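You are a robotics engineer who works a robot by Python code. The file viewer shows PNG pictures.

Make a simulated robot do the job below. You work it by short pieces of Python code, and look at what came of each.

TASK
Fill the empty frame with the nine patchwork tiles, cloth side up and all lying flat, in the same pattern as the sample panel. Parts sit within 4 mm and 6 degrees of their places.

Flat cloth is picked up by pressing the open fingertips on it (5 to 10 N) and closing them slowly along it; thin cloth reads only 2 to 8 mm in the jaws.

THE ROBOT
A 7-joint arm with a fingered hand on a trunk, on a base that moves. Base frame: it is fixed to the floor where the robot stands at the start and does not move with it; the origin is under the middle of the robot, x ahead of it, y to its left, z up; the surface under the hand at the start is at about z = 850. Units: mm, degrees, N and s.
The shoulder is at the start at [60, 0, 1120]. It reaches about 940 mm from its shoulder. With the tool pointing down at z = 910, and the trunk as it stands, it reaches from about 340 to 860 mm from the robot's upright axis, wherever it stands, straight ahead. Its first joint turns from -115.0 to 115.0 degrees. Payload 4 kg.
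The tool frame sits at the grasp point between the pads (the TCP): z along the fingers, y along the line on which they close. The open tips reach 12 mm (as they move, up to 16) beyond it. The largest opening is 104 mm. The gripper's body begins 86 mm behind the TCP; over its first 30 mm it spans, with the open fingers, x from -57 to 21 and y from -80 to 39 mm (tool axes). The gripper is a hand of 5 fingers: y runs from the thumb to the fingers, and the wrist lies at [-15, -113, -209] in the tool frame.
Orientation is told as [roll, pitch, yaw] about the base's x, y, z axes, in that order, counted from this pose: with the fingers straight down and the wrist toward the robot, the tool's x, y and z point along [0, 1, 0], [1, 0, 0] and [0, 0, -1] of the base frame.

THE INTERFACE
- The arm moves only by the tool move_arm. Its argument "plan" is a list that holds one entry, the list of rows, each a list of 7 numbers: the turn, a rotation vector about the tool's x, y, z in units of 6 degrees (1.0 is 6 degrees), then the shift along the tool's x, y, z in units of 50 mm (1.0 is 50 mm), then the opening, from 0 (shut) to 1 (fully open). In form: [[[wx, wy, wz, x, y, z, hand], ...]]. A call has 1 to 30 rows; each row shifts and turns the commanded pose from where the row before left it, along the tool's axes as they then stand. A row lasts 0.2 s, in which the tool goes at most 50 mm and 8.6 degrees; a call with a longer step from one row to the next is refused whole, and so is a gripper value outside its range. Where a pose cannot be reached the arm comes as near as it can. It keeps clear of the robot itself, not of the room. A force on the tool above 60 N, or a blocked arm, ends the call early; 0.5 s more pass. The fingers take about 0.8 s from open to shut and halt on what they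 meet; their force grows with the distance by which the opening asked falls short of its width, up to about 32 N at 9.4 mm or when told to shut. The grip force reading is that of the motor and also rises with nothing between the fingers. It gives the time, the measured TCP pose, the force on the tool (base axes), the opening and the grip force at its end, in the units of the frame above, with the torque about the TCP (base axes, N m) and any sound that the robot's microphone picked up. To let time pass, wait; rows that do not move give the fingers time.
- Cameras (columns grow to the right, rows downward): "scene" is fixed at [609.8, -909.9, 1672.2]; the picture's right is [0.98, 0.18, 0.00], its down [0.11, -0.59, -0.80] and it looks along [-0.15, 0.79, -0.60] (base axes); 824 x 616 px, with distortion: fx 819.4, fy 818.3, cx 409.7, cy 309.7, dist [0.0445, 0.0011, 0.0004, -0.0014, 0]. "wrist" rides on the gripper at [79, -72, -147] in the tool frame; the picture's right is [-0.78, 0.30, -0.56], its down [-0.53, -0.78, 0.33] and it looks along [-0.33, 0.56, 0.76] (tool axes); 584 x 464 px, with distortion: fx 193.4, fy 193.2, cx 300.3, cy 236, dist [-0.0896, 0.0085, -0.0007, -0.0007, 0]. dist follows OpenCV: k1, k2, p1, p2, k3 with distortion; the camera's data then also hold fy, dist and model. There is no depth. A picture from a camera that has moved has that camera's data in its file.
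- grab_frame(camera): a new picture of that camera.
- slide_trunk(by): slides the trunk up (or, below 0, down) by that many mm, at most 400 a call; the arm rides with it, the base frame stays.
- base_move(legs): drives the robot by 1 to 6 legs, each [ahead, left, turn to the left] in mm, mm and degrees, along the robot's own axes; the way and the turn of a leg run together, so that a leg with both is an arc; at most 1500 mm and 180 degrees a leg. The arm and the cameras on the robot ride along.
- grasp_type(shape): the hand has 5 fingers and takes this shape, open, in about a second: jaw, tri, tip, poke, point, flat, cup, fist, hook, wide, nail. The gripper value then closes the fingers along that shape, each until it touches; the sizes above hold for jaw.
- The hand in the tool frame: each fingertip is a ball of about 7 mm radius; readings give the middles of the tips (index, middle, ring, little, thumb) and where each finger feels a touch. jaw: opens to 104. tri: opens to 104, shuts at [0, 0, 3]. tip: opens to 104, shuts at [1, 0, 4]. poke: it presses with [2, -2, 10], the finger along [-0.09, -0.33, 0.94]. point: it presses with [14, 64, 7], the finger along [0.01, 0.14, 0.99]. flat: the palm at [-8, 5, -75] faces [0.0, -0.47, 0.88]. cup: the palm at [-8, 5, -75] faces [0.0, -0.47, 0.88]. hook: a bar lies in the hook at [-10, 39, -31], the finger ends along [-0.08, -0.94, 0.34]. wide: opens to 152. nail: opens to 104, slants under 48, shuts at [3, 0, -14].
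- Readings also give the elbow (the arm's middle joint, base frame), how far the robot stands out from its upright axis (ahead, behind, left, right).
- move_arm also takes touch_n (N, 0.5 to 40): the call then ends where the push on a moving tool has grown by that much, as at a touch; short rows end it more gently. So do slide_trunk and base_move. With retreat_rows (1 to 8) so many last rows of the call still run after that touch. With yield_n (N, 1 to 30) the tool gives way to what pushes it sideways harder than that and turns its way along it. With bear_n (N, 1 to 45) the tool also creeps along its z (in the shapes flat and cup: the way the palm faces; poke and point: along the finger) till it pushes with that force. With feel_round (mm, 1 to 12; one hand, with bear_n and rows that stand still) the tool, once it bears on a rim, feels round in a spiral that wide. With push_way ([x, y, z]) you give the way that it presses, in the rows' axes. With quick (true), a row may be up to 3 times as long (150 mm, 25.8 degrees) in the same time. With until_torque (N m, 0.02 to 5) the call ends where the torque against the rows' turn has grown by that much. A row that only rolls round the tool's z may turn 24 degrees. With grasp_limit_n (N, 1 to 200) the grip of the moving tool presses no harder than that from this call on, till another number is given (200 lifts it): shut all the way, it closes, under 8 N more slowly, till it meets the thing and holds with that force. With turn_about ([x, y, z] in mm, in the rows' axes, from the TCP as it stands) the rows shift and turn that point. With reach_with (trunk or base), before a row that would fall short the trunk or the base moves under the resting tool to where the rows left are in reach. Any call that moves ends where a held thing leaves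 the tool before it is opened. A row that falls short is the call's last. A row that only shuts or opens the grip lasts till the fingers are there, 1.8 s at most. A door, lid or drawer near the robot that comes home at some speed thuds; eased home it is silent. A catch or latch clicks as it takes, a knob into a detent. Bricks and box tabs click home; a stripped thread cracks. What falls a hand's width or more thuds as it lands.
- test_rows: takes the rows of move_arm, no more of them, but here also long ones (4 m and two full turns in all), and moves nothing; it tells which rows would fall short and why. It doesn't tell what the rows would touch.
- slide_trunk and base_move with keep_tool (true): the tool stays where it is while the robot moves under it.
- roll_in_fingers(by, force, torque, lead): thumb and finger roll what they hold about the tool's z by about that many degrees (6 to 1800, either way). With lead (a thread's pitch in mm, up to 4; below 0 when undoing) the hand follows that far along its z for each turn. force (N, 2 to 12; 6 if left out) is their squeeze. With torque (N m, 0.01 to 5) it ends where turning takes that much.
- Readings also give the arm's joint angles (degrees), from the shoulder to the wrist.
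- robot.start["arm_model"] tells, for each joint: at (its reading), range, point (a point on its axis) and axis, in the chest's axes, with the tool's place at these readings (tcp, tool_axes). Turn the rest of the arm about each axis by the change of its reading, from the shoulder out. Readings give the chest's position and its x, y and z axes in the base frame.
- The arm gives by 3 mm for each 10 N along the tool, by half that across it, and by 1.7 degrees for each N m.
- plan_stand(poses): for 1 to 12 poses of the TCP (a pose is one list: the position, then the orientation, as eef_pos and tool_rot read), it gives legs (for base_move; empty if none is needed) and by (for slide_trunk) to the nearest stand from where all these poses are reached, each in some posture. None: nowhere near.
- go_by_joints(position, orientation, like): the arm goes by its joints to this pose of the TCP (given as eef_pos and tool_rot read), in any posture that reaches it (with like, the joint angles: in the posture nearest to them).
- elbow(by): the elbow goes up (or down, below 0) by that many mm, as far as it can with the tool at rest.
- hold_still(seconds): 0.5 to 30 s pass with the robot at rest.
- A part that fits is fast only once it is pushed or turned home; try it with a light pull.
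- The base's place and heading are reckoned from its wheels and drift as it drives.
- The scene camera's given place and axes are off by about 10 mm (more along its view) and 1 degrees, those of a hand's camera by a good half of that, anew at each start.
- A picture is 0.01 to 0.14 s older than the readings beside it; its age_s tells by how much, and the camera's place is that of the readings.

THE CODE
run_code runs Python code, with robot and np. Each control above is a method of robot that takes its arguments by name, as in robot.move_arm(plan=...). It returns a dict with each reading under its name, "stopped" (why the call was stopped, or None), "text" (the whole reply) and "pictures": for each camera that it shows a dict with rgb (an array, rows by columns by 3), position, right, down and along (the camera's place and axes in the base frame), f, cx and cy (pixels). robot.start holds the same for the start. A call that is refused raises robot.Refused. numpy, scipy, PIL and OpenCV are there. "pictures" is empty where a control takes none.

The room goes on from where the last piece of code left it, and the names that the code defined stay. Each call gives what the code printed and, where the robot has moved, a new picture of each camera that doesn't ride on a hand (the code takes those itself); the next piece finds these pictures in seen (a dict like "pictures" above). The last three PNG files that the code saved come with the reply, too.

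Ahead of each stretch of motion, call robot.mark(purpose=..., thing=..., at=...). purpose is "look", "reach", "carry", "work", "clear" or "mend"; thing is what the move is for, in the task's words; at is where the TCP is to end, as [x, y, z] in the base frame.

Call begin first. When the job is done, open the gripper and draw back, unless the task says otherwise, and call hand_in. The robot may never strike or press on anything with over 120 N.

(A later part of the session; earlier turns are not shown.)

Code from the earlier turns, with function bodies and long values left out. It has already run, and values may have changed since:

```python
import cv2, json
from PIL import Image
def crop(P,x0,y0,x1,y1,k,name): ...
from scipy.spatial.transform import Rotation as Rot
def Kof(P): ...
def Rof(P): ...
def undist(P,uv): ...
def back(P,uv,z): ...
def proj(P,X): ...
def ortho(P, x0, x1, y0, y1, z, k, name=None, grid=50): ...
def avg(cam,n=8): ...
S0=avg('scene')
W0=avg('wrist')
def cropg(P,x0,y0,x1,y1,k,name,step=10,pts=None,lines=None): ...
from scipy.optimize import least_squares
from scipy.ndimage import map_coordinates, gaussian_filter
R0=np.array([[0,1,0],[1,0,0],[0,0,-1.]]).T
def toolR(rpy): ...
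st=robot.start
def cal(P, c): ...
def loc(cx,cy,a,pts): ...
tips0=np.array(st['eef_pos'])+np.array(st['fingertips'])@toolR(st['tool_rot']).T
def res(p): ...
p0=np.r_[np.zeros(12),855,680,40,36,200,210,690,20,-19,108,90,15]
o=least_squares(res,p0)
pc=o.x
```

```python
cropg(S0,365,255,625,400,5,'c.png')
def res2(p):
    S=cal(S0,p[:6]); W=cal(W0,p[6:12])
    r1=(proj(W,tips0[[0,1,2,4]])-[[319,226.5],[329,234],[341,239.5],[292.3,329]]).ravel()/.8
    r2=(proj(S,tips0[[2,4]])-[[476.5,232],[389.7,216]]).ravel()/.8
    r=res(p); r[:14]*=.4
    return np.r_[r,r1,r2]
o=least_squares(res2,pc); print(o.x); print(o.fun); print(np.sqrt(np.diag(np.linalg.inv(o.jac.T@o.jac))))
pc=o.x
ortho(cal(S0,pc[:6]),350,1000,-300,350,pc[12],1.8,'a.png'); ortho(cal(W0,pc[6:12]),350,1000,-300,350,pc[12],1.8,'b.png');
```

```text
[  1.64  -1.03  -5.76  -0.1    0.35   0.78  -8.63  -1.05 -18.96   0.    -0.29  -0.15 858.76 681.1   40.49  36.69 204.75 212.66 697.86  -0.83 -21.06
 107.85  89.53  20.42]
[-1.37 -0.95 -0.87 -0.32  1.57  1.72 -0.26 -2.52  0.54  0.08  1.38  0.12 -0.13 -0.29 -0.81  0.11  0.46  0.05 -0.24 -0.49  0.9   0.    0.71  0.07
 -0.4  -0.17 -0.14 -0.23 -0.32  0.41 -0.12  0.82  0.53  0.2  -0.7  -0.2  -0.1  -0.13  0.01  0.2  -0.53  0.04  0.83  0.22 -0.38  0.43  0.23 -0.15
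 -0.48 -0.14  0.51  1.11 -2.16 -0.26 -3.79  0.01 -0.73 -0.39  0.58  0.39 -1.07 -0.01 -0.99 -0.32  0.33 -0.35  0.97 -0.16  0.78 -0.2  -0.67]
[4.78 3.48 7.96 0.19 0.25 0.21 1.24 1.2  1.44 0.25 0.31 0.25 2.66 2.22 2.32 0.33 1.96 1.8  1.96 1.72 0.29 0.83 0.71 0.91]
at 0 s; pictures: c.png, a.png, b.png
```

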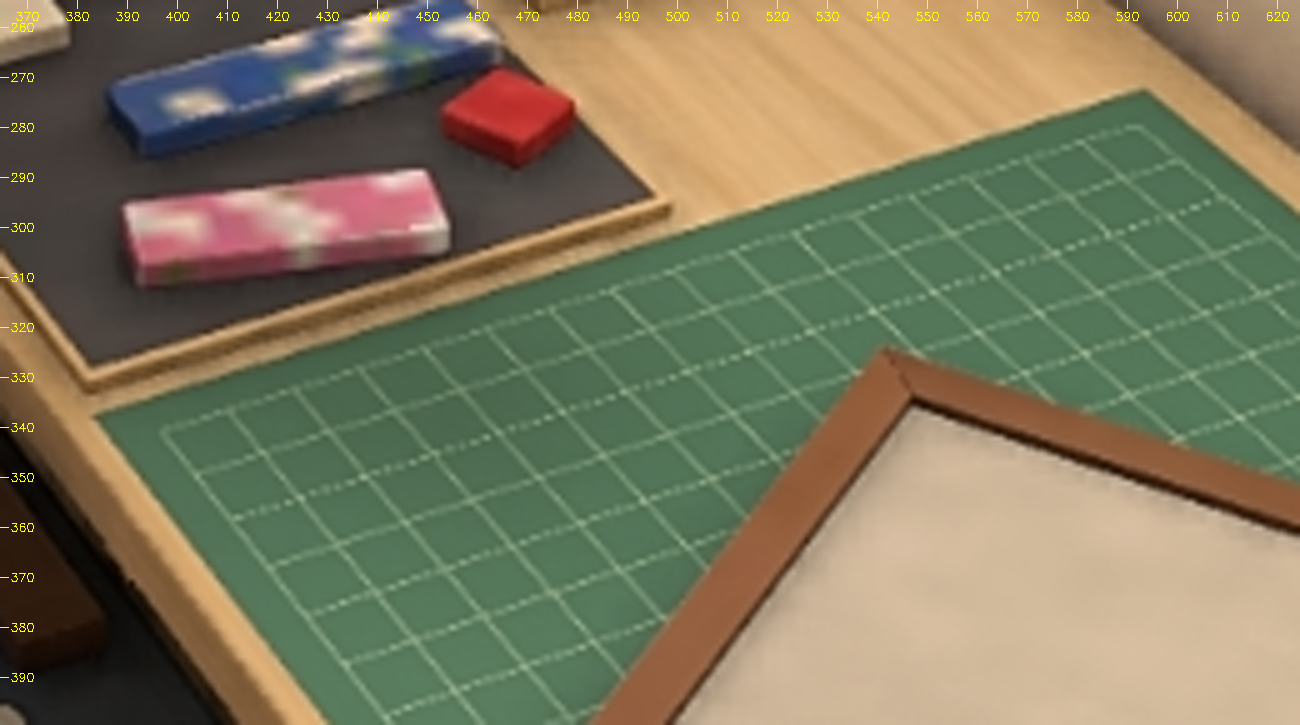

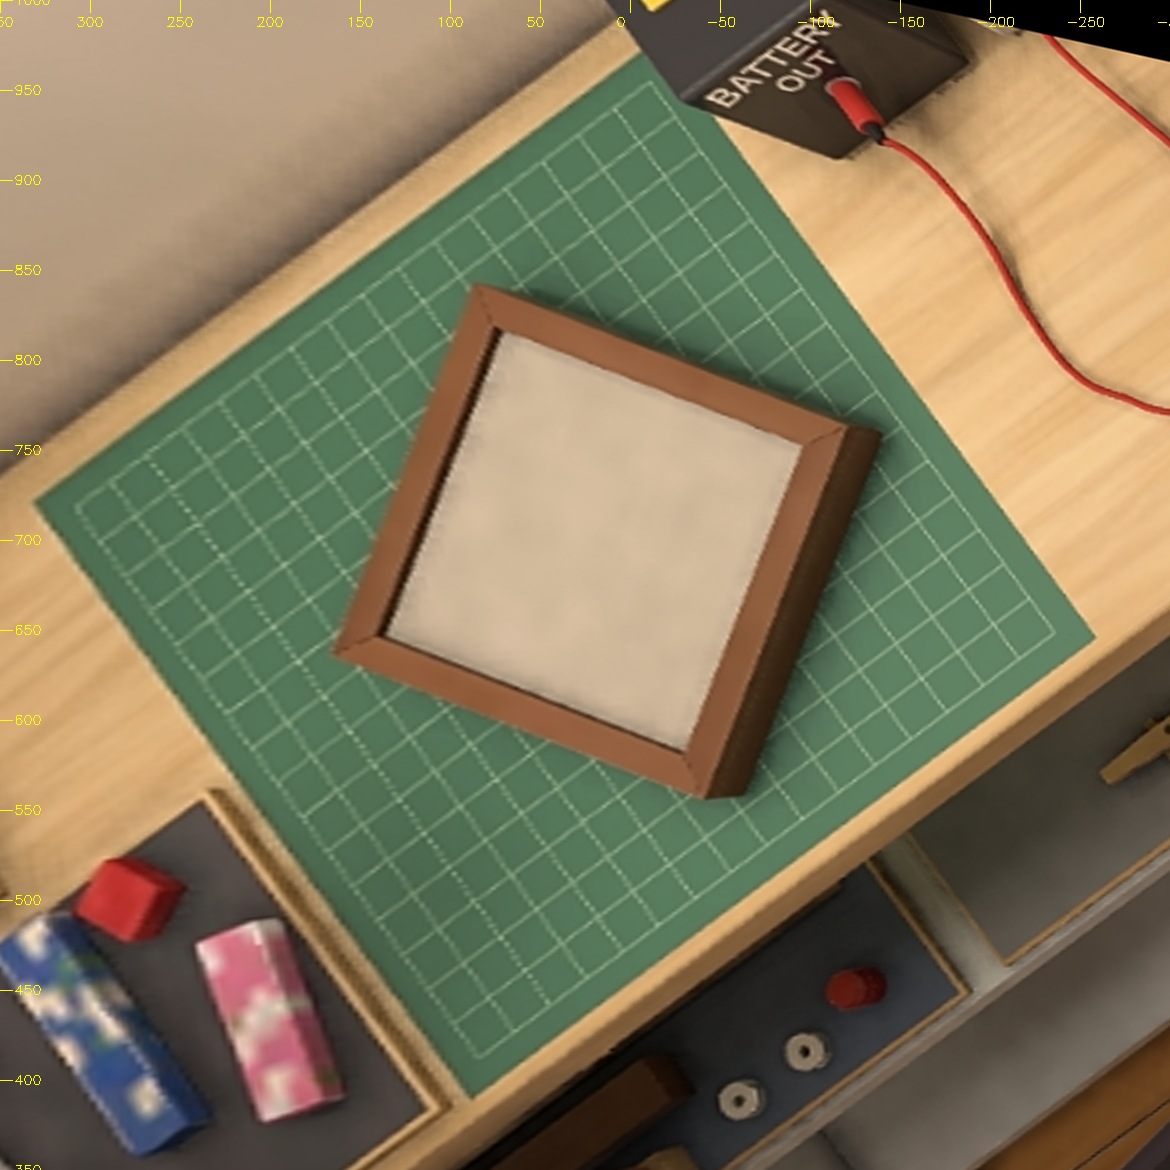

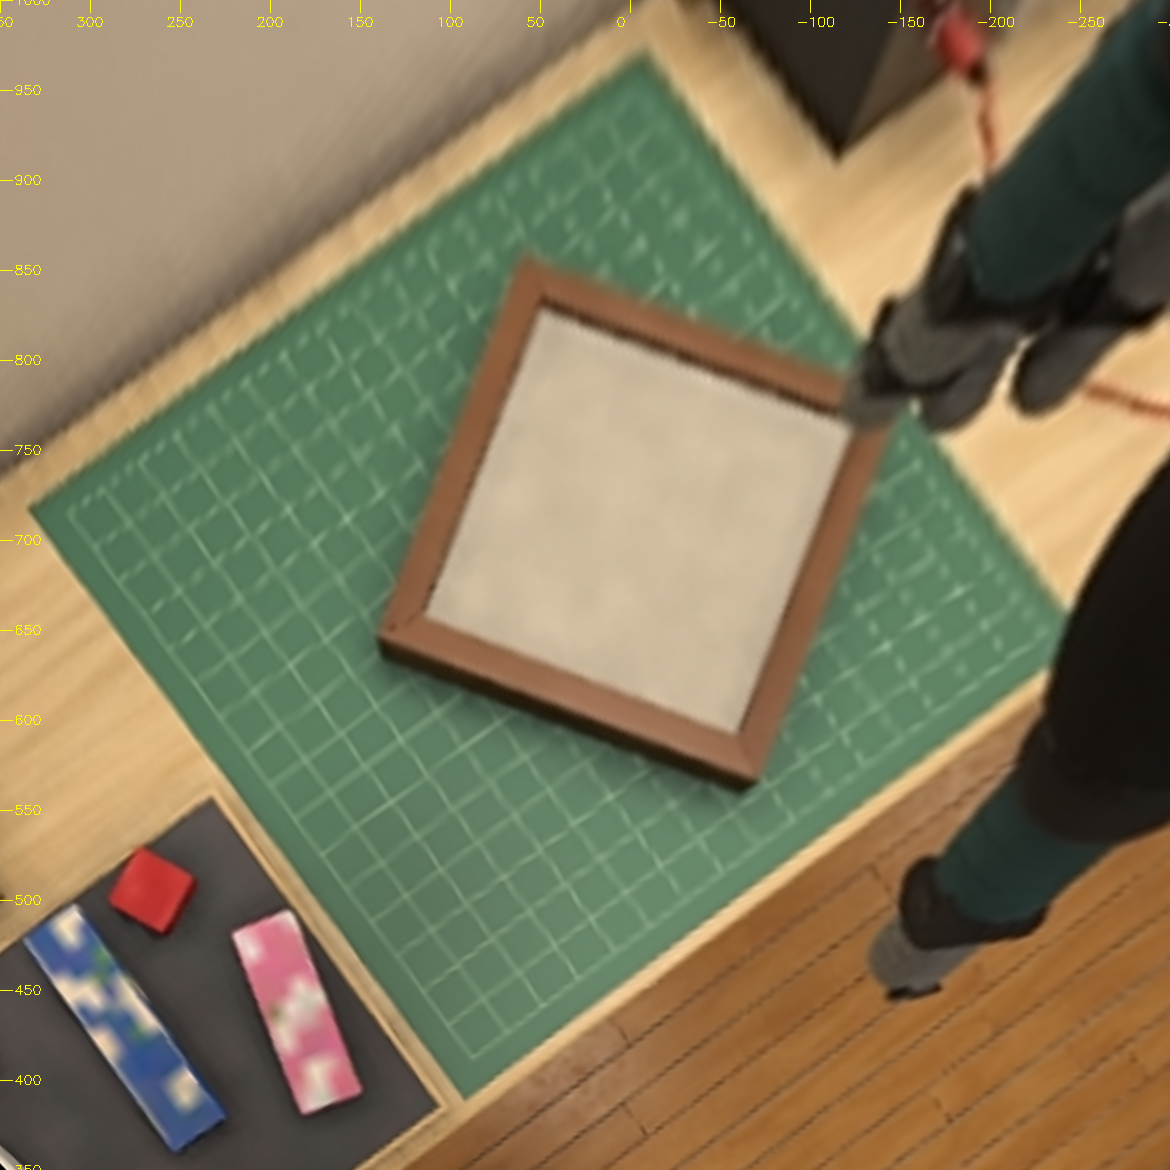

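```python
def cal(P,c):
    R=Rof(P); Q=dict(P); Q['position']=np.array(P['position'])+R@np.array(c[:3])
    R2=R@Rot.from_rotvec(np.radians(c[3:6])).as_matrix()
    Q['right'],Q['down'],Q['along']=R2[:,0],R2[:,1],R2[:,2]
    if len(c)>6:
        Q['f']=P['f']*(1+c[6]/100); Q['fy']=P['fy']*(1+c[6]/100)
    if len(c)>7:
        Q['cx']=P['cx']+c[7]; Q['cy']=P['cy']+c[8]
    return Q
Sc=cal(S0,pc[:6]); Wc=cal(W0,pc[6:12])
# tile top corners picked in the scene zoom (origin 270,160, x5)
tc={'yellow':[(89,141),(166,133),(192,208),(108,218)],
'teal':[(223,163),(456,101),(492,135),(257,196)],
'green':[(294,211),(379,212),(365,303),(275,301)],
'purple':[(507,229),(577,205),(838,394),(764,421)],
'cream':[(314,337),(395,314),(544,493),(458,517)],
'white':[(517,403),(591,372),(647,409),(573,441)],
'blue':[(582,560),(933,467),(978,511),(620,604)],
'red':[(916,585),(975,543),(1052,573),(995,615)],
'pink':[(597,679),(904,645),(925,699),(613,735)]}
for k,v in tc.items():
    uv=(np.array(v)+.5)/5-.5+[270,160]; X=back(Sc,uv,875)
    d=np.linalg.norm(np.roll(X,-1,0)-X,axis=1); e=np.roll(X,-1,0)-X; i=np.argmax(d)
    print(k,X.mean(0),d,np.degrees(np.arctan2(e[i,1],e[i,0])).round(1))
cropg(S0,275,170,395,275,10,'a.png'); cropg(S0,365,225,505,340,9,'b.png');
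```

```text
yellow [131.   495.95 875.  ] [31.51 65.27 33.47 66.  ] 113.1
teal [213.41 531.81 875.  ] [106.09  34.02 105.    32.01] 39.6
green [222.67 444.1  875.  ] [33.94 71.24 34.77 70.55] -80.9
purple [360.68 425.49 875.  ] [ 33.25 175.89  33.33 175.18] -45.4
cream [286.05 337.48 875.  ] [ 34.13 140.11  33.75 138.64] -54.4
white [342.2  351.01 875.  ] [34.58 33.89 34.52 34.05] 48.7
blue [428.12 278.03 875.  ] [138.55  32.6  138.65  30.53] -145.9
red [502.19 262.01 875.  ] [33.93 32.04 33.16 32.17] 59.8
pink [435.92 184.68 875.  ] [105.53  31.87 105.44  32.33] 20.1
at 0 s; pictures: a.png, b.png
```

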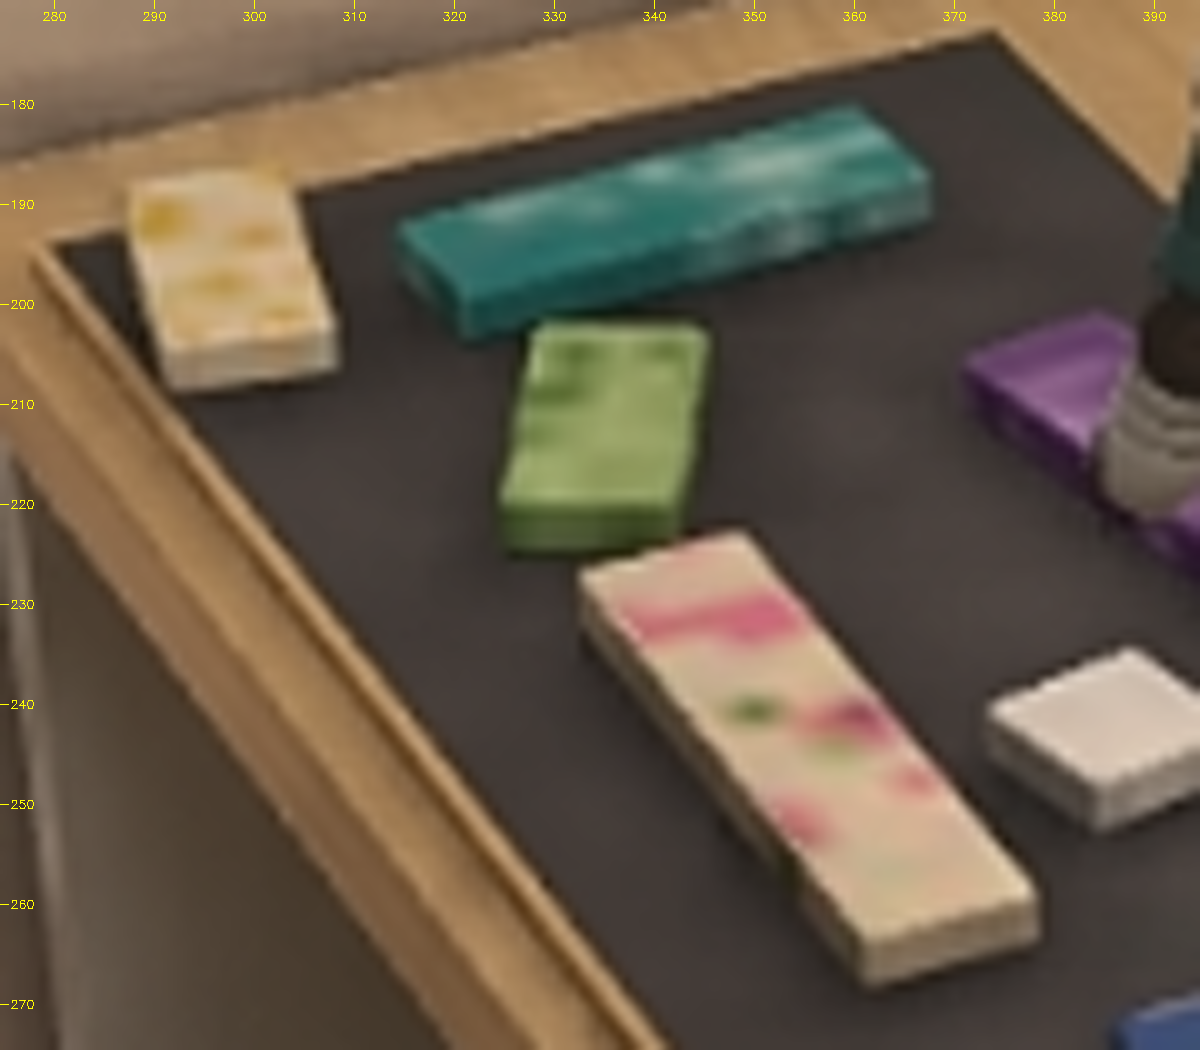

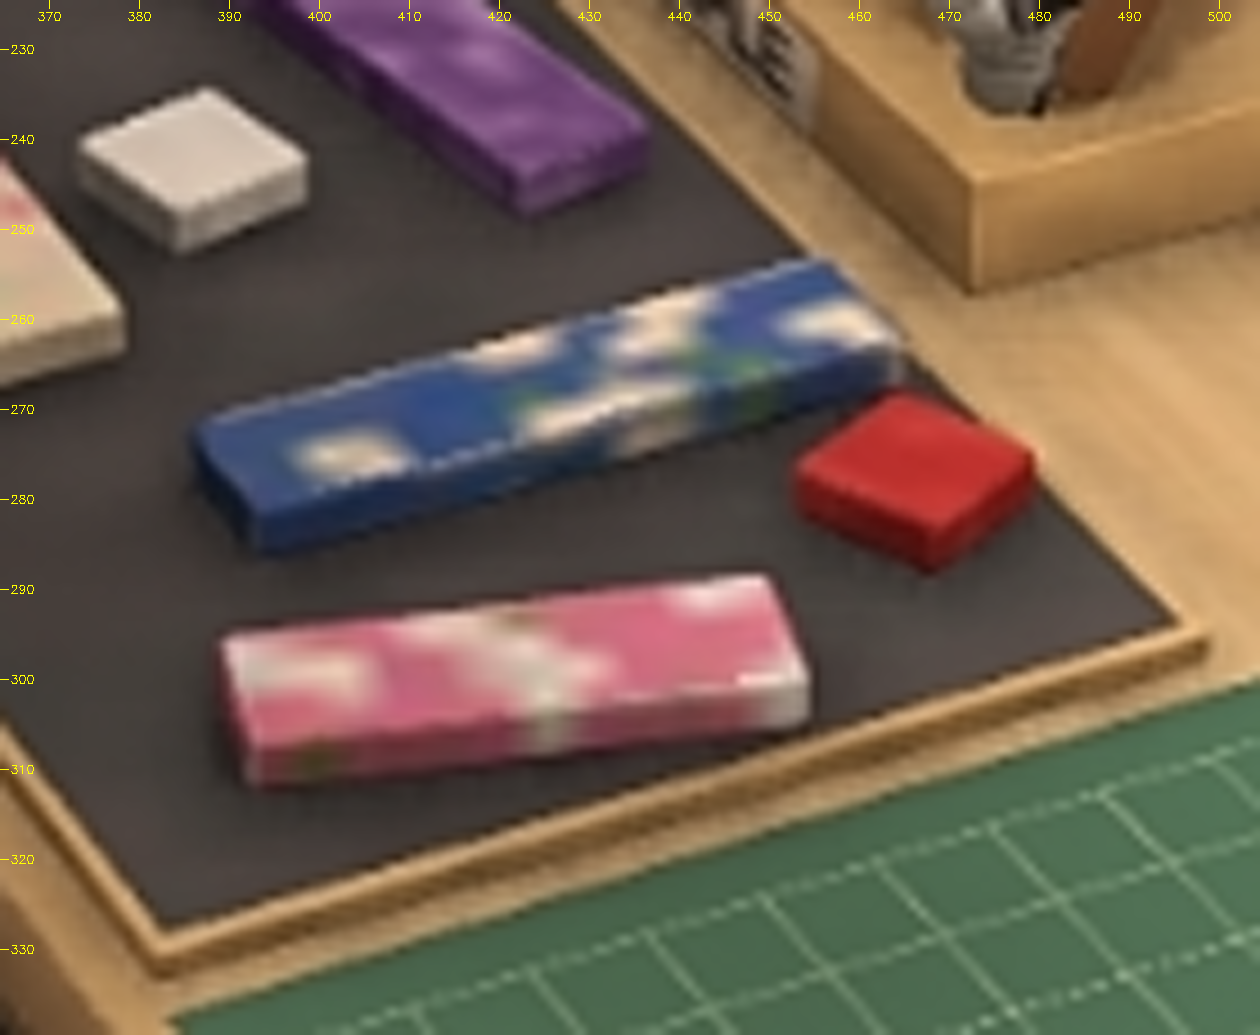

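```python
NAMES=['purple','blue','cream','pink','teal','green','yellow','red','white']
NU=dict(purple=5,blue=4,cream=4,pink=3,teal=3,green=2,yellow=2,red=1,white=1)
par={}
for i in range(7): par[f's{i}']=pc[i] if i<6 else 0.; par[f'w{i}']=pc[6+i] if i<6 else 0.
par.update(z=pc[12],mx=pc[13],my=pc[14],ma=pc[15],mw=pc[16],mh=pc[17],gx=378/15,gy=398/16,
  fx=pc[18],fy=pc[19],fa=pc[20],fo=pc[21],fi=pc[22],ft=pc[12]+pc[23],fd=5.,u=35.3,gap=1.2,th=12.,zt=863.)
for k,v in tc.items():
    uv=(np.array(v)+.5)/5-.5+[270,160]; X=back(Sc,uv,875)
    d=np.linalg.norm(np.roll(X,-1,0)-X,axis=1); e=np.roll(X,-1,0)-X; i=np.argmax(d)
    par[k+'_x'],par[k+'_y']=X.mean(0)[:2]; par[k+'_a']=np.degrees(np.arctan2(e[i,1],e[i,0]))
def camof(v,p):
    pre='s' if v['cam']=='scene' else 'w'
    c=[p[f'{pre}{i}'] for i in range(7)]
    if 'id' in v:
        c=np.array(c); c[:6]+=[p.get(f"v{v['id']}_{i}",0.) for i in range(6)]
    return cal(v['P'],c)
SG=np.array([[1,1],[-1,1],[-1,-1],[1,-1]],float)  # CCW corners
def tile_local(k,p):
    L=(NU[k]*p['u']-p['gap'])/2; Wd=(p['u']-p['gap'])/2; return L,Wd
def obj_pts(o,p):
    # o: object key -> array of line endpoints (n,2,3)
    if o=='mat':
        c=loc(p['mx'],p['my'],p['ma'],np.c_[SG*[p['mw'],p['mh']],[p['z']]*4]); return np.stack([c,np.roll(c,-1,0)],1)
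    if o=='grid':
        a=[]; 
        for i in range(16): a+=[[(i-7.5)*p['gx'],-8*p['gy'],p['z']],[(i-7.5)*p['gx'],8*p['gy'],p['z']]]
        for j in range(17): a+=[[-7.5*p['gx'],(j-8)*p['gy'],p['z']],[7.5*p['gx'],(j-8)*p['gy'],p['z']]]
        return loc(p['mx'],p['my'],p['ma'],a).reshape(-1,2,3)
    if o=='frame':
        out=[]
        for h,z in ((p['fo'],p['ft']),(p['fo'],p['z']),(p['fi'],p['ft']),(p['fi'],p['ft']-p['fd'])):
            c=loc(p['fx'],p['fy'],p['fa'],np.c_[SG*h,[z]*4]); out.append(np.stack([c,np.roll(c,-1,0)],1))
        return np.concatenate(out)
    k=o.split('@')[0]; L,Wd=tile_local(k,p)
    z0=p['zt'] if '@' not in o else p['ft']-p['fd']
    z0=z0+p.get(o+'_dz',0.)
    t=loc(p[o+'_x'],p[o+'_y'],p[o+'_a'],np.c_[SG*[L,Wd],[z0+p['th']]*4]); b=t-[0,0,p['th']]
    return np.concatenate([np.stack([t,np.roll(t,-1,0)],1),np.stack([b,np.roll(b,-1,0)],1),np.stack([t,b],1)])
def facing(E,c):
    e=E[:4,1]-E[:4,0]; n=np.c_[e[:,1],-e[:,0],np.zeros(4)]; n/=np.linalg.norm(n,axis=1)[:,None]
    d=c-E[:4].mean(1); return (n*d).sum(1)/np.linalg.norm(d,axis=1)
def vis_edges(o,p,C):
    E=obj_pts(o,p); c=np.array(C['position'])
    if o in('mat','grid'): return list(range(len(E)))
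    if o=='frame':
        f=facing(E[:4],c); g=facing(E[8:12],c); r=[]
        for i in range(4):
            if f[i]<-0.03 or f[i]>.25: r.append(i)
            if f[i]>.25: r.append(4+i)
            if g[i]>0.03: r.append(8+i)
            if g[i]<-.45: r+= [8+i,12+i]
        return r
    f=facing(E,c); r=[]
    for i in range(4):
        if f[i]<0: r.append(i)
        else: r.append(4+i)
        if (f[i]>0)!=(f[i-1]>0): r.append(8+i)
    return r
def inside_poly(uv,poly,m=0):
    poly=np.array(poly,np.float32).reshape(-1,1,2)
    return np.array([cv2.pointPolygonTest(poly,(float(a),float(b)),True)>-m for a,b in uv],bool)
def hull(C,X): return cv2.convexHull(proj(C,X).astype(np.float32))[:,0]
def measure(v,p,rng=2.5,objs=None):
    C=camof(v,p); im=v['P']['rgb'].astype(np.float32); H,Wd=im.shape[:2]
    out=[]; cpos=np.array(C['position']); RC=Rof(C)
    for o in (objs or v['objs']):
        E=obj_pts(o,p); rows=[]
        for i in vis_edges(o,p,C):
            A,B=E[i]; q=(E[i]-cpos)@RC
            ts=np.linspace(0,1,41); X=A+(B-A)*ts[:,None]; q=(X-cpos)@RC; ok=(q[:,2]>10)&(np.hypot(q[:,0],q[:,1])<2.6*q[:,2])
            if ok.sum()<2: continue
            Lp=np.linalg.norm(np.diff(proj(C,X[ok]),axis=0),axis=1).sum()*41/ok.sum()
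            if Lp<3.5: continue
            if o=='grid':
                n=16 if i<16 else 15; ts=(np.arange(n)+.5)/n
            else:
                m=min(.5,2.2/Lp); n=max(1,int((Lp-4.4)/3)+1); ts=np.linspace(m,1-m,n) if n>1 else np.array([.5])
            X=A+(B-A)*ts[:,None]; q=(X-cpos)@RC; ok=(q[:,2]>10)&(np.hypot(q[:,0],q[:,1])<2.6*q[:,2])
            uv=proj(C,X); tg=proj(C,X+(B-A)*1e-3)-uv; tg/=np.linalg.norm(tg,axis=1)[:,None]; nn=np.c_[-tg[:,1],tg[:,0]]
            ok&=(uv[:,0]>4)&(uv[:,0]<Wd-5)&(uv[:,1]>4)&(uv[:,1]<H-5)
            for poly in v.get('mask',[]): ok&=~inside_poly(uv,poly,2)
            if o in('mat','grid'): ok&=~inside_poly(uv,hull(C,obj_pts('frame',p)[:8,0]),4)
            if o!='mat' and o!='grid':
                for o2 in v['objs']:
                    if o2!=o and o2 not in('mat','grid','frame'):
                        E2=obj_pts(o2,p); q2=(E2[:8,0]-cpos)@RC
                        if q2[:,2].min()>10 and (np.hypot(q2[:,0],q2[:,1])<2.9*q2[:,2]).all(): ok&=~inside_poly(uv,hull(C,E2[:8,0]),2)
            r=rng if not(o=='frame' and i>=8 and (i%4+12) in vis_edges(o,p,C)) else min(rng,1.2)
            s=np.arange(-r-1.5,r+1.51,.25)
            for t,a,n_,g in zip(ts[ok],uv[ok],nn[ok],tg[ok]):
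                pts=a+s[:,None,None]*n_+np.array([-1,0,1.])[None,:,None]*g
                pr=np.stack([map_coordinates(im[...,c],[pts[...,1],pts[...,0]],order=1).mean(1) for c in range(3)],1)
                if o=='grid':
                    y=pr.mean(1); sc=np.zeros(len(s)); sc[6:-6]=2*y[6:-6]-y[:-12]-y[12:]; thr=14
                else:
                    sc=np.zeros(len(s)); sc[3:-3]=np.linalg.norm(pr[6:]-pr[:-6],axis=1); thr=16
                sc=gaussian_filter(sc,1.); j=6+np.argmax(sc[6:-6])
                if j<=6 or j>=len(s)-7 or sc[j]<thr: continue
                lo=j
                dd=(sc[j-1]-sc[j+1])/(2*(sc[j-1]-2*sc[j]+sc[j+1])-1e-9)
                rows.append(np.r_[i,t,a+(s[j]+.25*dd)*n_,n_])
        if rows: out.append((o,np.array(rows)))
    return out
def vres(v,p):
    C=camof(v,p); R=[]
    for o,M in v['meas']:
        E=obj_pts(o,p)[M[:,0].astype(int)]; X=E[:,0]+(E[:,1]-E[:,0])*M[:,1:2]
        R.append(((proj(C,X)-M[:,2:4])*M[:,4:6]).sum(1)*(0.6 if o in('grid','mat') else 1.)/.5)
    for X,uv,sd in v.get('pts',[]): R.append((proj(C,X)-uv).ravel()/sd)
    return np.concatenate(R) if R else np.zeros(0)
PRI={'s0':(0,8),'s1':(0,8),'s2':(0,25),'s3':(0,.8),'s4':(0,.8),'s5':(0,.8),'s6':(0,.5),
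     'w0':(0,6),'w1':(0,6),'w2':(0,15),'w3':(0,.5),'w4':(0,.5),'w5':(0,.5),'w6':(0,.5)}
def fit(views,free,p,iters=3,rng=(3,2,1.5),remeasure=True,verbose=True):
    p=dict(p)
    for it in range(iters):
        if remeasure:
            for v in views: v['meas']=measure(v,p,rng[min(it,len(rng)-1)])
        x0=np.array([p.get(k,0.) for k in free])
        def f(x):
            q=dict(p); q.update(zip(free,x))
            r=[vres(v,q) for v in views]
            r=[np.sign(a)*np.sqrt(2*(np.sqrt(1+a*a)-1)) for a in r]
            pr=[(q[k]-PRI[k][0])/PRI[k][1] for k in free if k in PRI]
            pr+=[q[k]/(.4 if int(k[-1])<3 else .06) for k in free if k[0]=='v']
            return np.r_[np.concatenate(r),pr,(x-x0)*1e-3]
        o=least_squares(f,x0,max_nfev=12); p.update(zip(free,o.x))
    sd=np.sqrt(np.diag(np.linalg.inv(o.jac.T@o.jac)))
    if verbose:
        print(', '.join(f'{k}={p[k]:.2f}({s:.2f})' for k,s in zip(free,sd) if k[0]!='v'))
        print('rms',[(len(vres(v,p)),round(float(np.median(np.abs(vres(v,p)))*.5*1.48),2)) for v in views])
    return p
def overlay(v,p,box,k,name,objs=None,pts=False):
    C=camof(v,p); Ls=[]; cpos=np.array(C['position']); RC=Rof(C)
    for o in (objs or v['objs']):
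        if o=='grid': continue
        E=obj_pts(o,p); idx=vis_edges(o,p,C)
        if o not in('mat','frame'): idx=set(idx)|{0,1,2,3}
        for i in idx:
            X=E[i,0]+(E[i,1]-E[i,0])*np.linspace(0,1,12)[:,None]; q=(X-cpos)@RC; ok=(q[:,2]>10)&(np.hypot(q[:,0],q[:,1])<2.8*q[:,2])
            if ok.sum()>1: Ls.append(proj(C,X[ok]))
    P=np.concatenate([M[:,2:4] for o,M in v['meas']]) if pts else None
    return cropg(v['P'],*box,k,name,lines=Ls,pts=P,step=20)
VS0=dict(cam='scene',P=S0,objs=['mat','grid','frame']+NAMES,mask=[[(380,160),(410,160),(400,222),(380,222)],[(745,425),(790,400),(824,400),(824,530),(740,480)],[(445,245),(470,245),(485,280),(465,270)]],
   pts=[(tips0[[2,4]],np.array([[476.5,232],[389.7,216]]),.5)])
VW0=dict(cam='wrist',P=W0,objs=['mat','grid','frame','blue','red','pink','purple','cream','white'],mask=[[(310,205),(400,190),(400,300),(320,300),(330,250),(310,235)],[(70,200),(140,200),(140,211),(70,211)],[(155,240),(162,240),(162,255),(155,255)]],
   pts=[(tips0[[0,1,2,4]],np.array([[319,226.5],[329,234],[341,239.5],[292.3,329]]),.5)])
CAMS=[f's{i}' for i in range(7)]+[f'w{i}' for i in range(7)]
GEO=['z','mx','my','ma','mw','mh','gx','gy','fx','fy','fa','fo','fi','ft','fd','u','gap','th','zt']
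T3=lambda ks:[k+s for k in ks for s in('_x','_y','_a')]
import time; t0=time.time()
par1=fit([VS0,VW0],CAMS+GEO+T3(NAMES),par,iters=4,rng=(3,2.5,2,1.5)); print(time.time()-t0)
overlay(VS0,par1,(275,165,505,335),6,'a.png'); overlay(VW0,par1,(0,130,340,340),4,'b.png'); overlay(VS0,par1,(465,310,695,485),5,'c.png');
```

```text
s0=4.29(3.79), s1=2.51(1.25), s2=-7.43(7.58), s3=0.11(0.05), s4=0.24(0.19), s5=0.66(0.14), s6=0.12(0.32), w0=-8.39(0.50), w1=-1.09(0.79), w2=-20.93(1.25), w3=0.05(0.15), w4=-0.39(0.12), w5=0.07(0.18), w6=-0.04(0.29), z=856.54(2.03), mx=683.72(1.57), my=41.67(1.00), ma=36.52(0.23), mw=207.30(1.37), mh=217.61(1.37), gx=25.67(0.17), gy=25.05(0.16), fx=697.80(1.59), fy=1.45(1.03), fa=-20.96(0.24), fo=108.58(0.70), fi=89.81(0.59), ft=879.12(1.89), fd=4.46(0.20), u=35.76(0.28), gap=3.00(0.28), th=11.00(0.26), zt=866.12(1.95), purple_x=358.50(1.80), purple_y=426.24(2.89), purple_a=-43.99(0.46), blue_x=428.00(1.21), blue_y=278.53(1.87), blue_a=-144.46(0.30), cream_x=286.14(1.64), cream_y=337.18(2.44), cream_a=-55.05(0.36), pink_x=435.64(0.88), pink_y=184.67(1.29), pink_a=20.99(0.33), teal_x=211.64(2.49), teal_y=532.77(3.77), teal_a=39.20(0.84), green_x=220.60(2.19), green_y=445.28(3.30), green_a=-80.61(0.86), yellow_x=129.64(2.68), yellow_y=495.13(3.74), yellow_a=114.19(0.88), red_x=503.09(1.26), red_y=265.41(1.77), red_a=61.00(1.58), white_x=342.19(1.54), white_y=350.11(2.43), white_a=47.55(1.15)
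rms [(1116, 0.12), (726, 0.26)]
30.331801176071167
at 0 s; pictures: a.png, b.png, c.png
```

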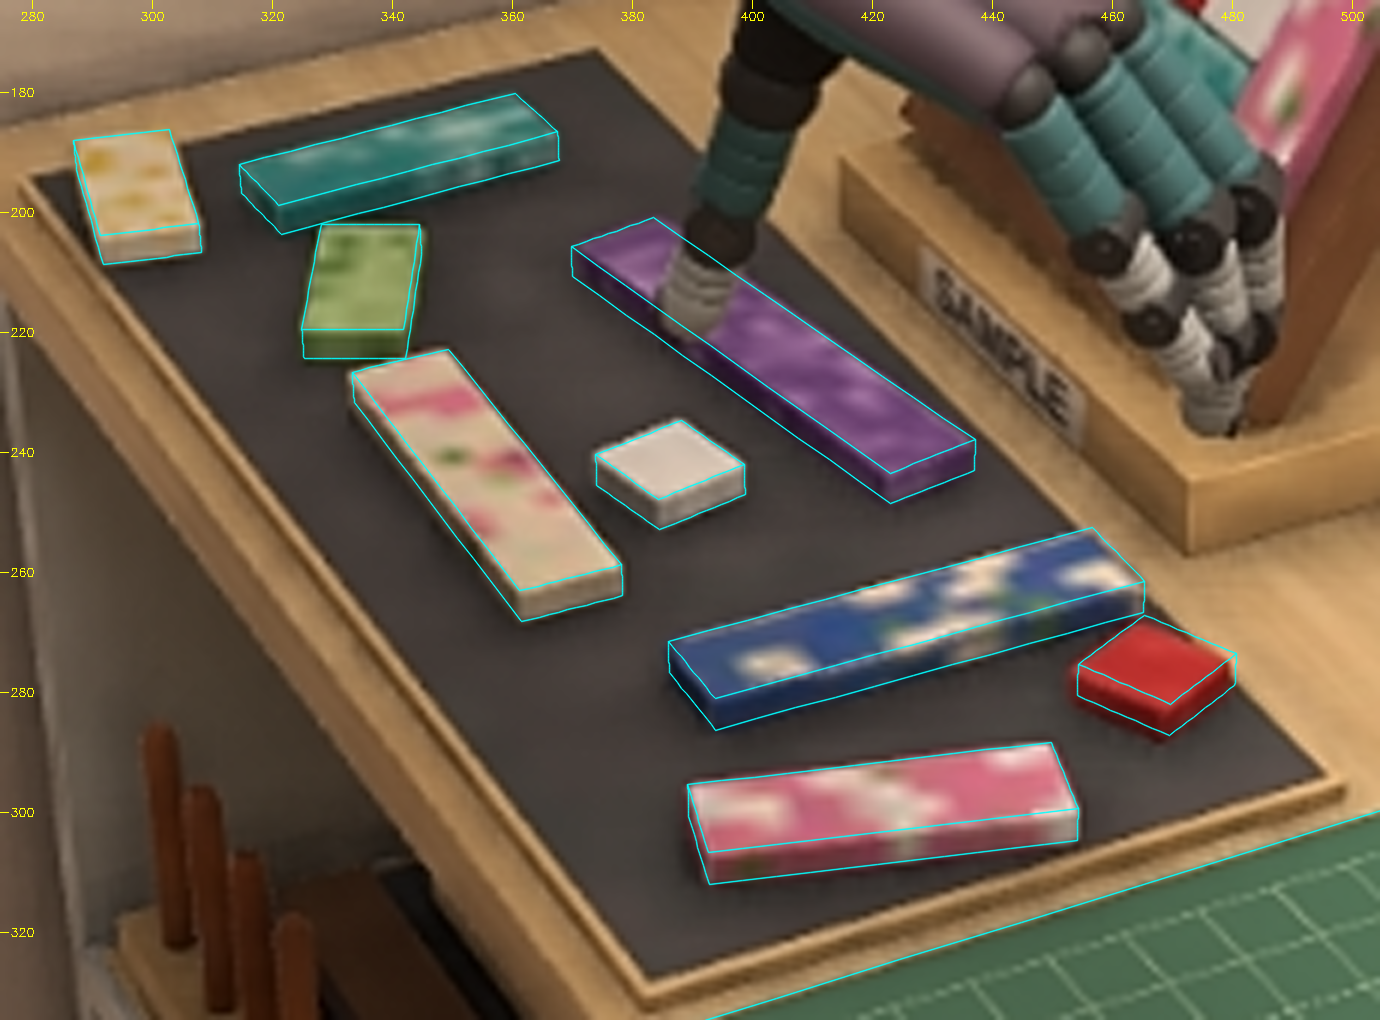

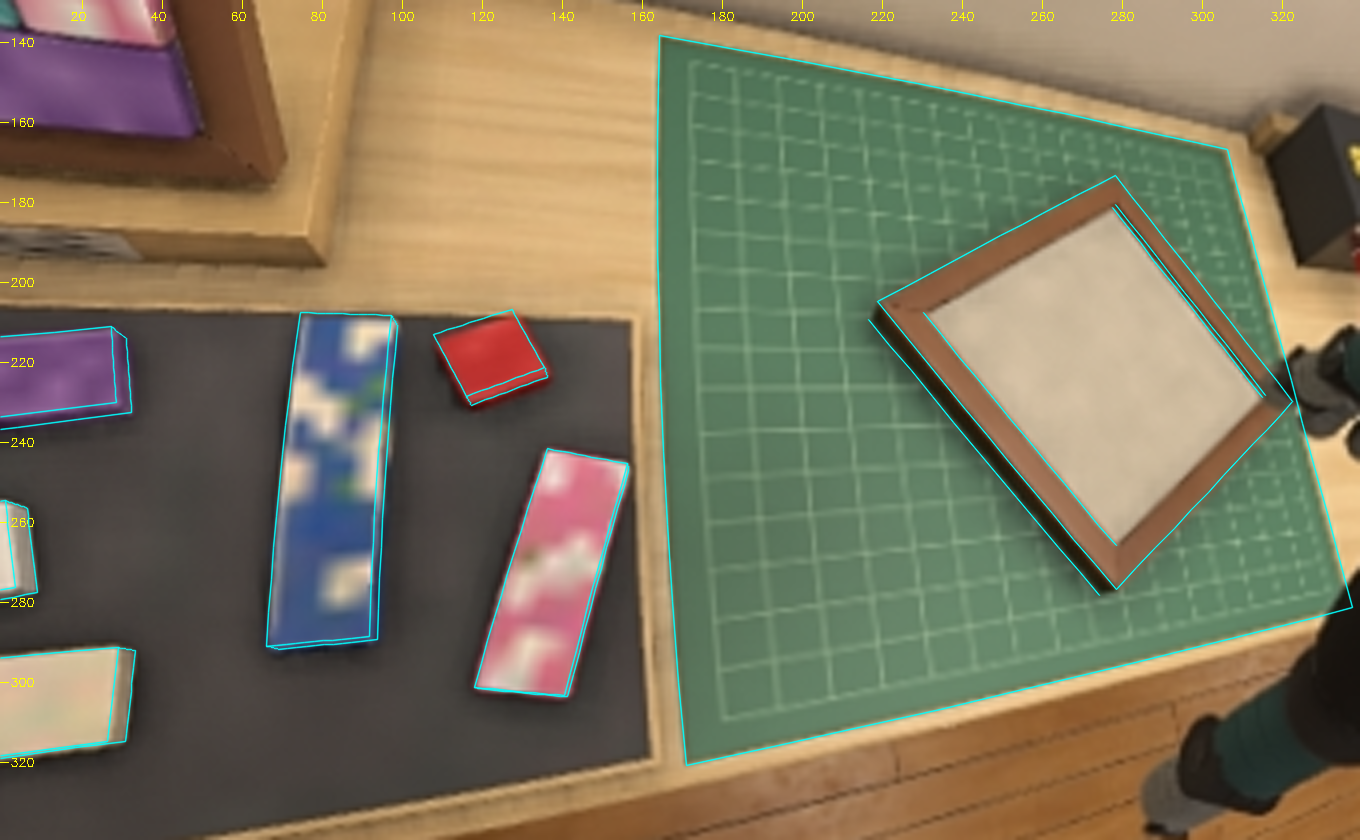

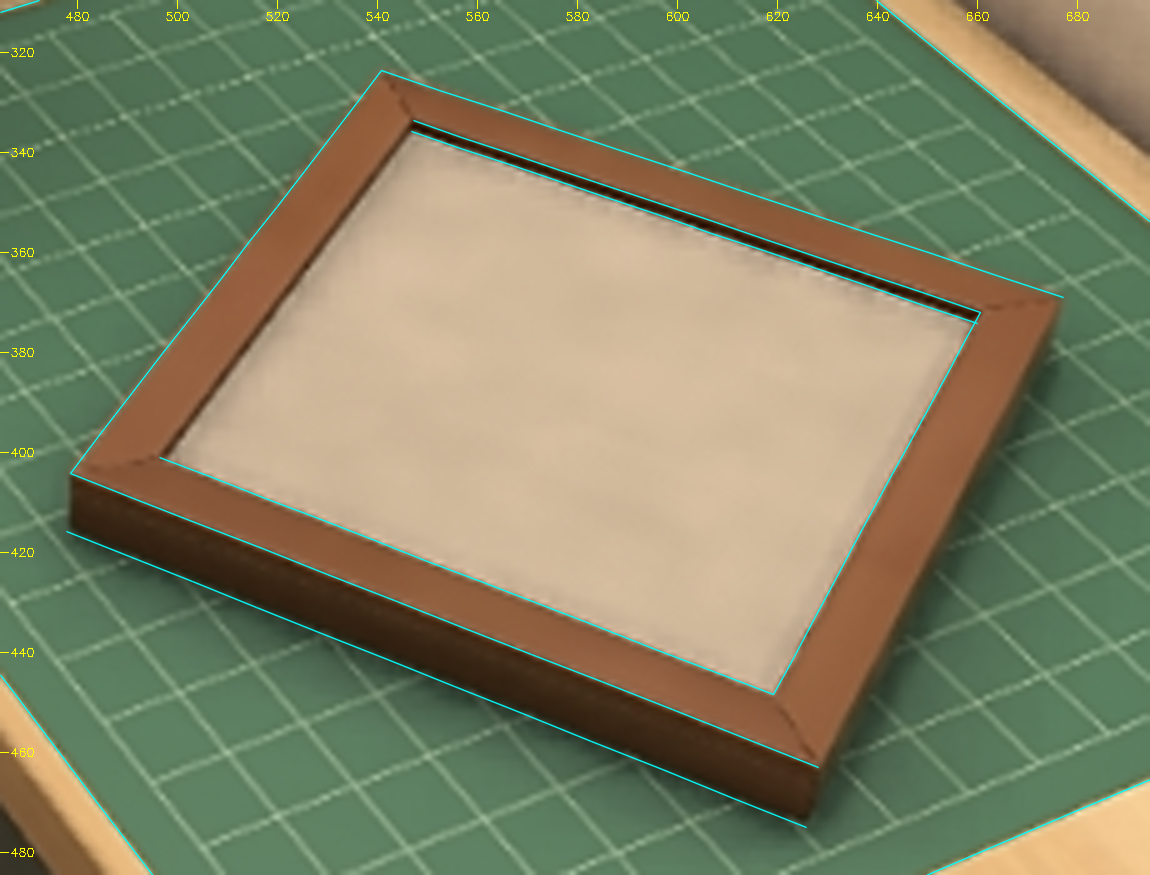

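```python
par=par1
def tri(views_uv):
    A=np.zeros((3,3)); b=np.zeros(3)
    for C,uv in views_uv:
        d=(undist(C,uv)@Rof(C).T)[0]; d/=np.linalg.norm(d); M=np.eye(3)-np.outer(d,d); A+=M; b+=M@C['position']
    return np.linalg.solve(A,b)
Sc=camof(VS0,par); Wc=camof(VW0,par)
print('base corner',tri([(Sc,(472.5,244)),(Wc,(76,188.5))]),'panel low corner',tri([(Sc,(483,236)),(Wc,(68,176))]))
ma=np.radians(par['ma']); eA=np.array([np.cos(ma),np.sin(ma),0]); eL=np.array([-np.sin(ma),np.cos(ma),0])
lc=tri([(Sc,(483,236)),(Wc,(68,176))])
def onplane(C,uv,p0,n):
    d=(undist(C,uv)@Rof(C).T)[0]; return C['position']+d*((p0-C['position'])@n)/(d@n)
tp=onplane(Sc,(538,124),lc,eL); print('top right',tp,'lean',(tp-lc)@eA,(tp-lc)[2])
print('top left',back(Sc,(475,84),tp[2]))
# targets: pattern's up direction in the frame
CELL=dict(purple=(3,5,'h'),blue=(1,2.5,'v'),cream=(3.5,1,'h'),pink=(5,3,'v'),teal=(3,4,'h'),green=(2,2.5,'v'),yellow=(3.5,2,'h'),red=(3,3,'h'),white=(4,3,'h'))
def target(k,p):
    c,r,o=CELL[k]; X=loc(p['fx'],p['fy'],p['fa'],[[(c-3)*p['u'],(3-r)*p['u'],0]])[0]
    return X[0],X[1],p['fa']+(90 if o=='v' else 0)
for k in NAMES: print(k,np.round(target(k,par),1))
cur=dict(pos=np.array(st['eef_pos']),R=toolR(st['tool_rot']),hand=1.)
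def rows_from(p,R,poses):
    rows=[]
    for q,Q,h in poses:
        w=Rot.from_matrix(R.T@Q).as_rotvec(); t=R.T@(q-p)
        rows.append([*(np.degrees(w)/6),*(t/50),float(h)]); p,R=q,Q
    return [[float(x) for x in r] for r in rows]
def test(seq):
    poses=[(np.array(s[:3],float),toolR([0,0,s[3]]),.5) for s in seq]
    r=robot.test_rows(plan=[rows_from(cur['pos'],cur['R'],poses)]); return r['text']
pk=dict(purple=(45,69),blue=(-54.5,-21),pink=(-69,-21),red=(61,69),white=(47.5,69),green=(99.4,69),cream=(35,69),yellow=(24,69),teal=(129,69))
for k,(a,b) in pk.items():
    x,y=par[k+'_x'],par[k+'_y']; X,Y,_=target(k,par)
    print(k,test([(x,y,950,a),(x,y,877,a),(x,y,950,a),(X,Y,950,b),(X,Y,887,b)]))
for k,a,b in (('blue',125.5,-21),('pink',111,-21),('teal',-51,69),('red',-29,-21)):
    x,y=par[k+'_x'],par[k+'_y']; X,Y,_=target(k,par)
    print(k,a,test([(x,y,950,a),(x,y,877,a),(x,y,950,a),(X,Y,950,b),(X,Y,887,b)]))
```

```text
base corner [501.95 350.   887.1 ] panel low corner [515.67 377.46 887.16]
top right [ 597.87  438.34 1086.51] lean 102.28646580295077 199.35134744233756
top left [[ 469.67  605.85 1086.51]]
purple [672.2 -65.3 -21. ]
blue [637.4  43.7  69. ]
cream [740.1  61.8 -21. ]
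pink [764.6 -24.1  69. ]
teal [685.  -31.9 -21. ]
green [670.8  30.9  69. ]
yellow [727.3  28.4 -21. ]
red [697.8   1.5 -21. ]
white [731.2 -11.3 -21. ]
purple every row is in reach
fingertips at the last pose, as now bent (base frame): [[686.0, -10.0, 883.0], [703.0, -15.0, 882.0], [718.0, -21.0, 886.0], [732.0, -28.0, 905.0], [650.0, -121.0, 884.0]]
blue every row is in reach
fingertips at the last pose, as now bent (base frame): [[693.0, 28.0, 883.0], [688.0, 11.0, 882.0], [681.0, -5.0, 886.0], [674.0, -18.0, 905.0], [581.0, 64.0, 884.0]]
pink every row is in reach
fingertips at the last pose, as now bent (base frame): [[820.0, -40.0, 883.0], [815.0, -56.0, 882.0], [809.0, -72.0, 885.0], [801.0, -86.0, 904.0], [708.0, -4.0, 884.0]]
red every row is in reach
fingertips at the last pose, as now bent (base frame): [[712.0, 57.0, 883.0], [728.0, 52.0, 882.0], [744.0, 45.0, 886.0], [757.0, 38.0, 905.0], [676.0, -55.0, 884.0]]
white every row is in reach
fingertips at the last pose, as now bent (base frame): [[745.0, 44.0, 883.0], [762.0, 39.0, 882.0], [777.0, 33.0, 886.0], [791.0, 25.0, 905.0], [709.0, -67.0, 884.0]]
green every row is in reach
fingertips at the last pose, as now bent (base frame): [[685.0, 86.0, 883.0], [701.0, 81.0, 882.0], [717.0, 75.0, 886.0], [730.0, 68.0, 905.0], [649.0, -25.0, 884.0]]
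cream every row is in reach
fingertips at the last pose, as now bent (base frame): [[754.0, 117.0, 883.0], [770.0, 112.0, 882.0], [786.0, 106.0, 886.0], [800.0, 99.0, 905.0], [718.0, 6.0, 884.0]]
yellow every row is in reach
fingertips at the last pose, as now bent (base frame): [[741.0, 84.0, 883.0], [758.0, 79.0, 882.0], [774.0, 73.0, 886.0], [787.0, 65.0, 905.0], [705.0, -28.0, 884.0]]
teal every row is in reach
fingertips at the last pose, as now bent (base frame): [[699.0, 23.0, 883.0], [715.0, 18.0, 882.0], [731.0, 12.0, 886.0], [745.0, 5.0, 905.0], [663.0, -88.0, 884.0]]
blue 125.5 every row is in reach
fingertips at the last pose, as now bent (base frame): [[693.0, 28.0, 883.0], [688.0, 11.0, 882.0], [681.0, -4.0, 886.0], [674.0, -18.0, 905.0], [581.0, 64.0, 884.0]]
pink 111 every row is in reach
fingertips at the last pose, as now bent (base frame): [[820.0, -40.0, 883.0], [815.0, -56.0, 882.0], [809.0, -72.0, 886.0], [801.0, -86.0, 905.0], [708.0, -4.0, 884.0]]
teal -51 every row is in reach
fingertips at the last pose, as now bent (base frame): [[699.0, 23.0, 883.0], [715.0, 18.0, 882.0], [731.0, 12.0, 886.0], [745.0, 5.0, 905.0], [663.0, -88.0, 884.0]]
red -29 every row is in reach
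fingertips at the last pose, as now bent (base frame): [[753.0, -15.0, 883.0], [748.0, -31.0, 882.0], [742.0, -47.0, 886.0], [735.0, -60.0, 905.0], [642.0, 22.0, 884.0]]
at 0 s; pictures: scene
```

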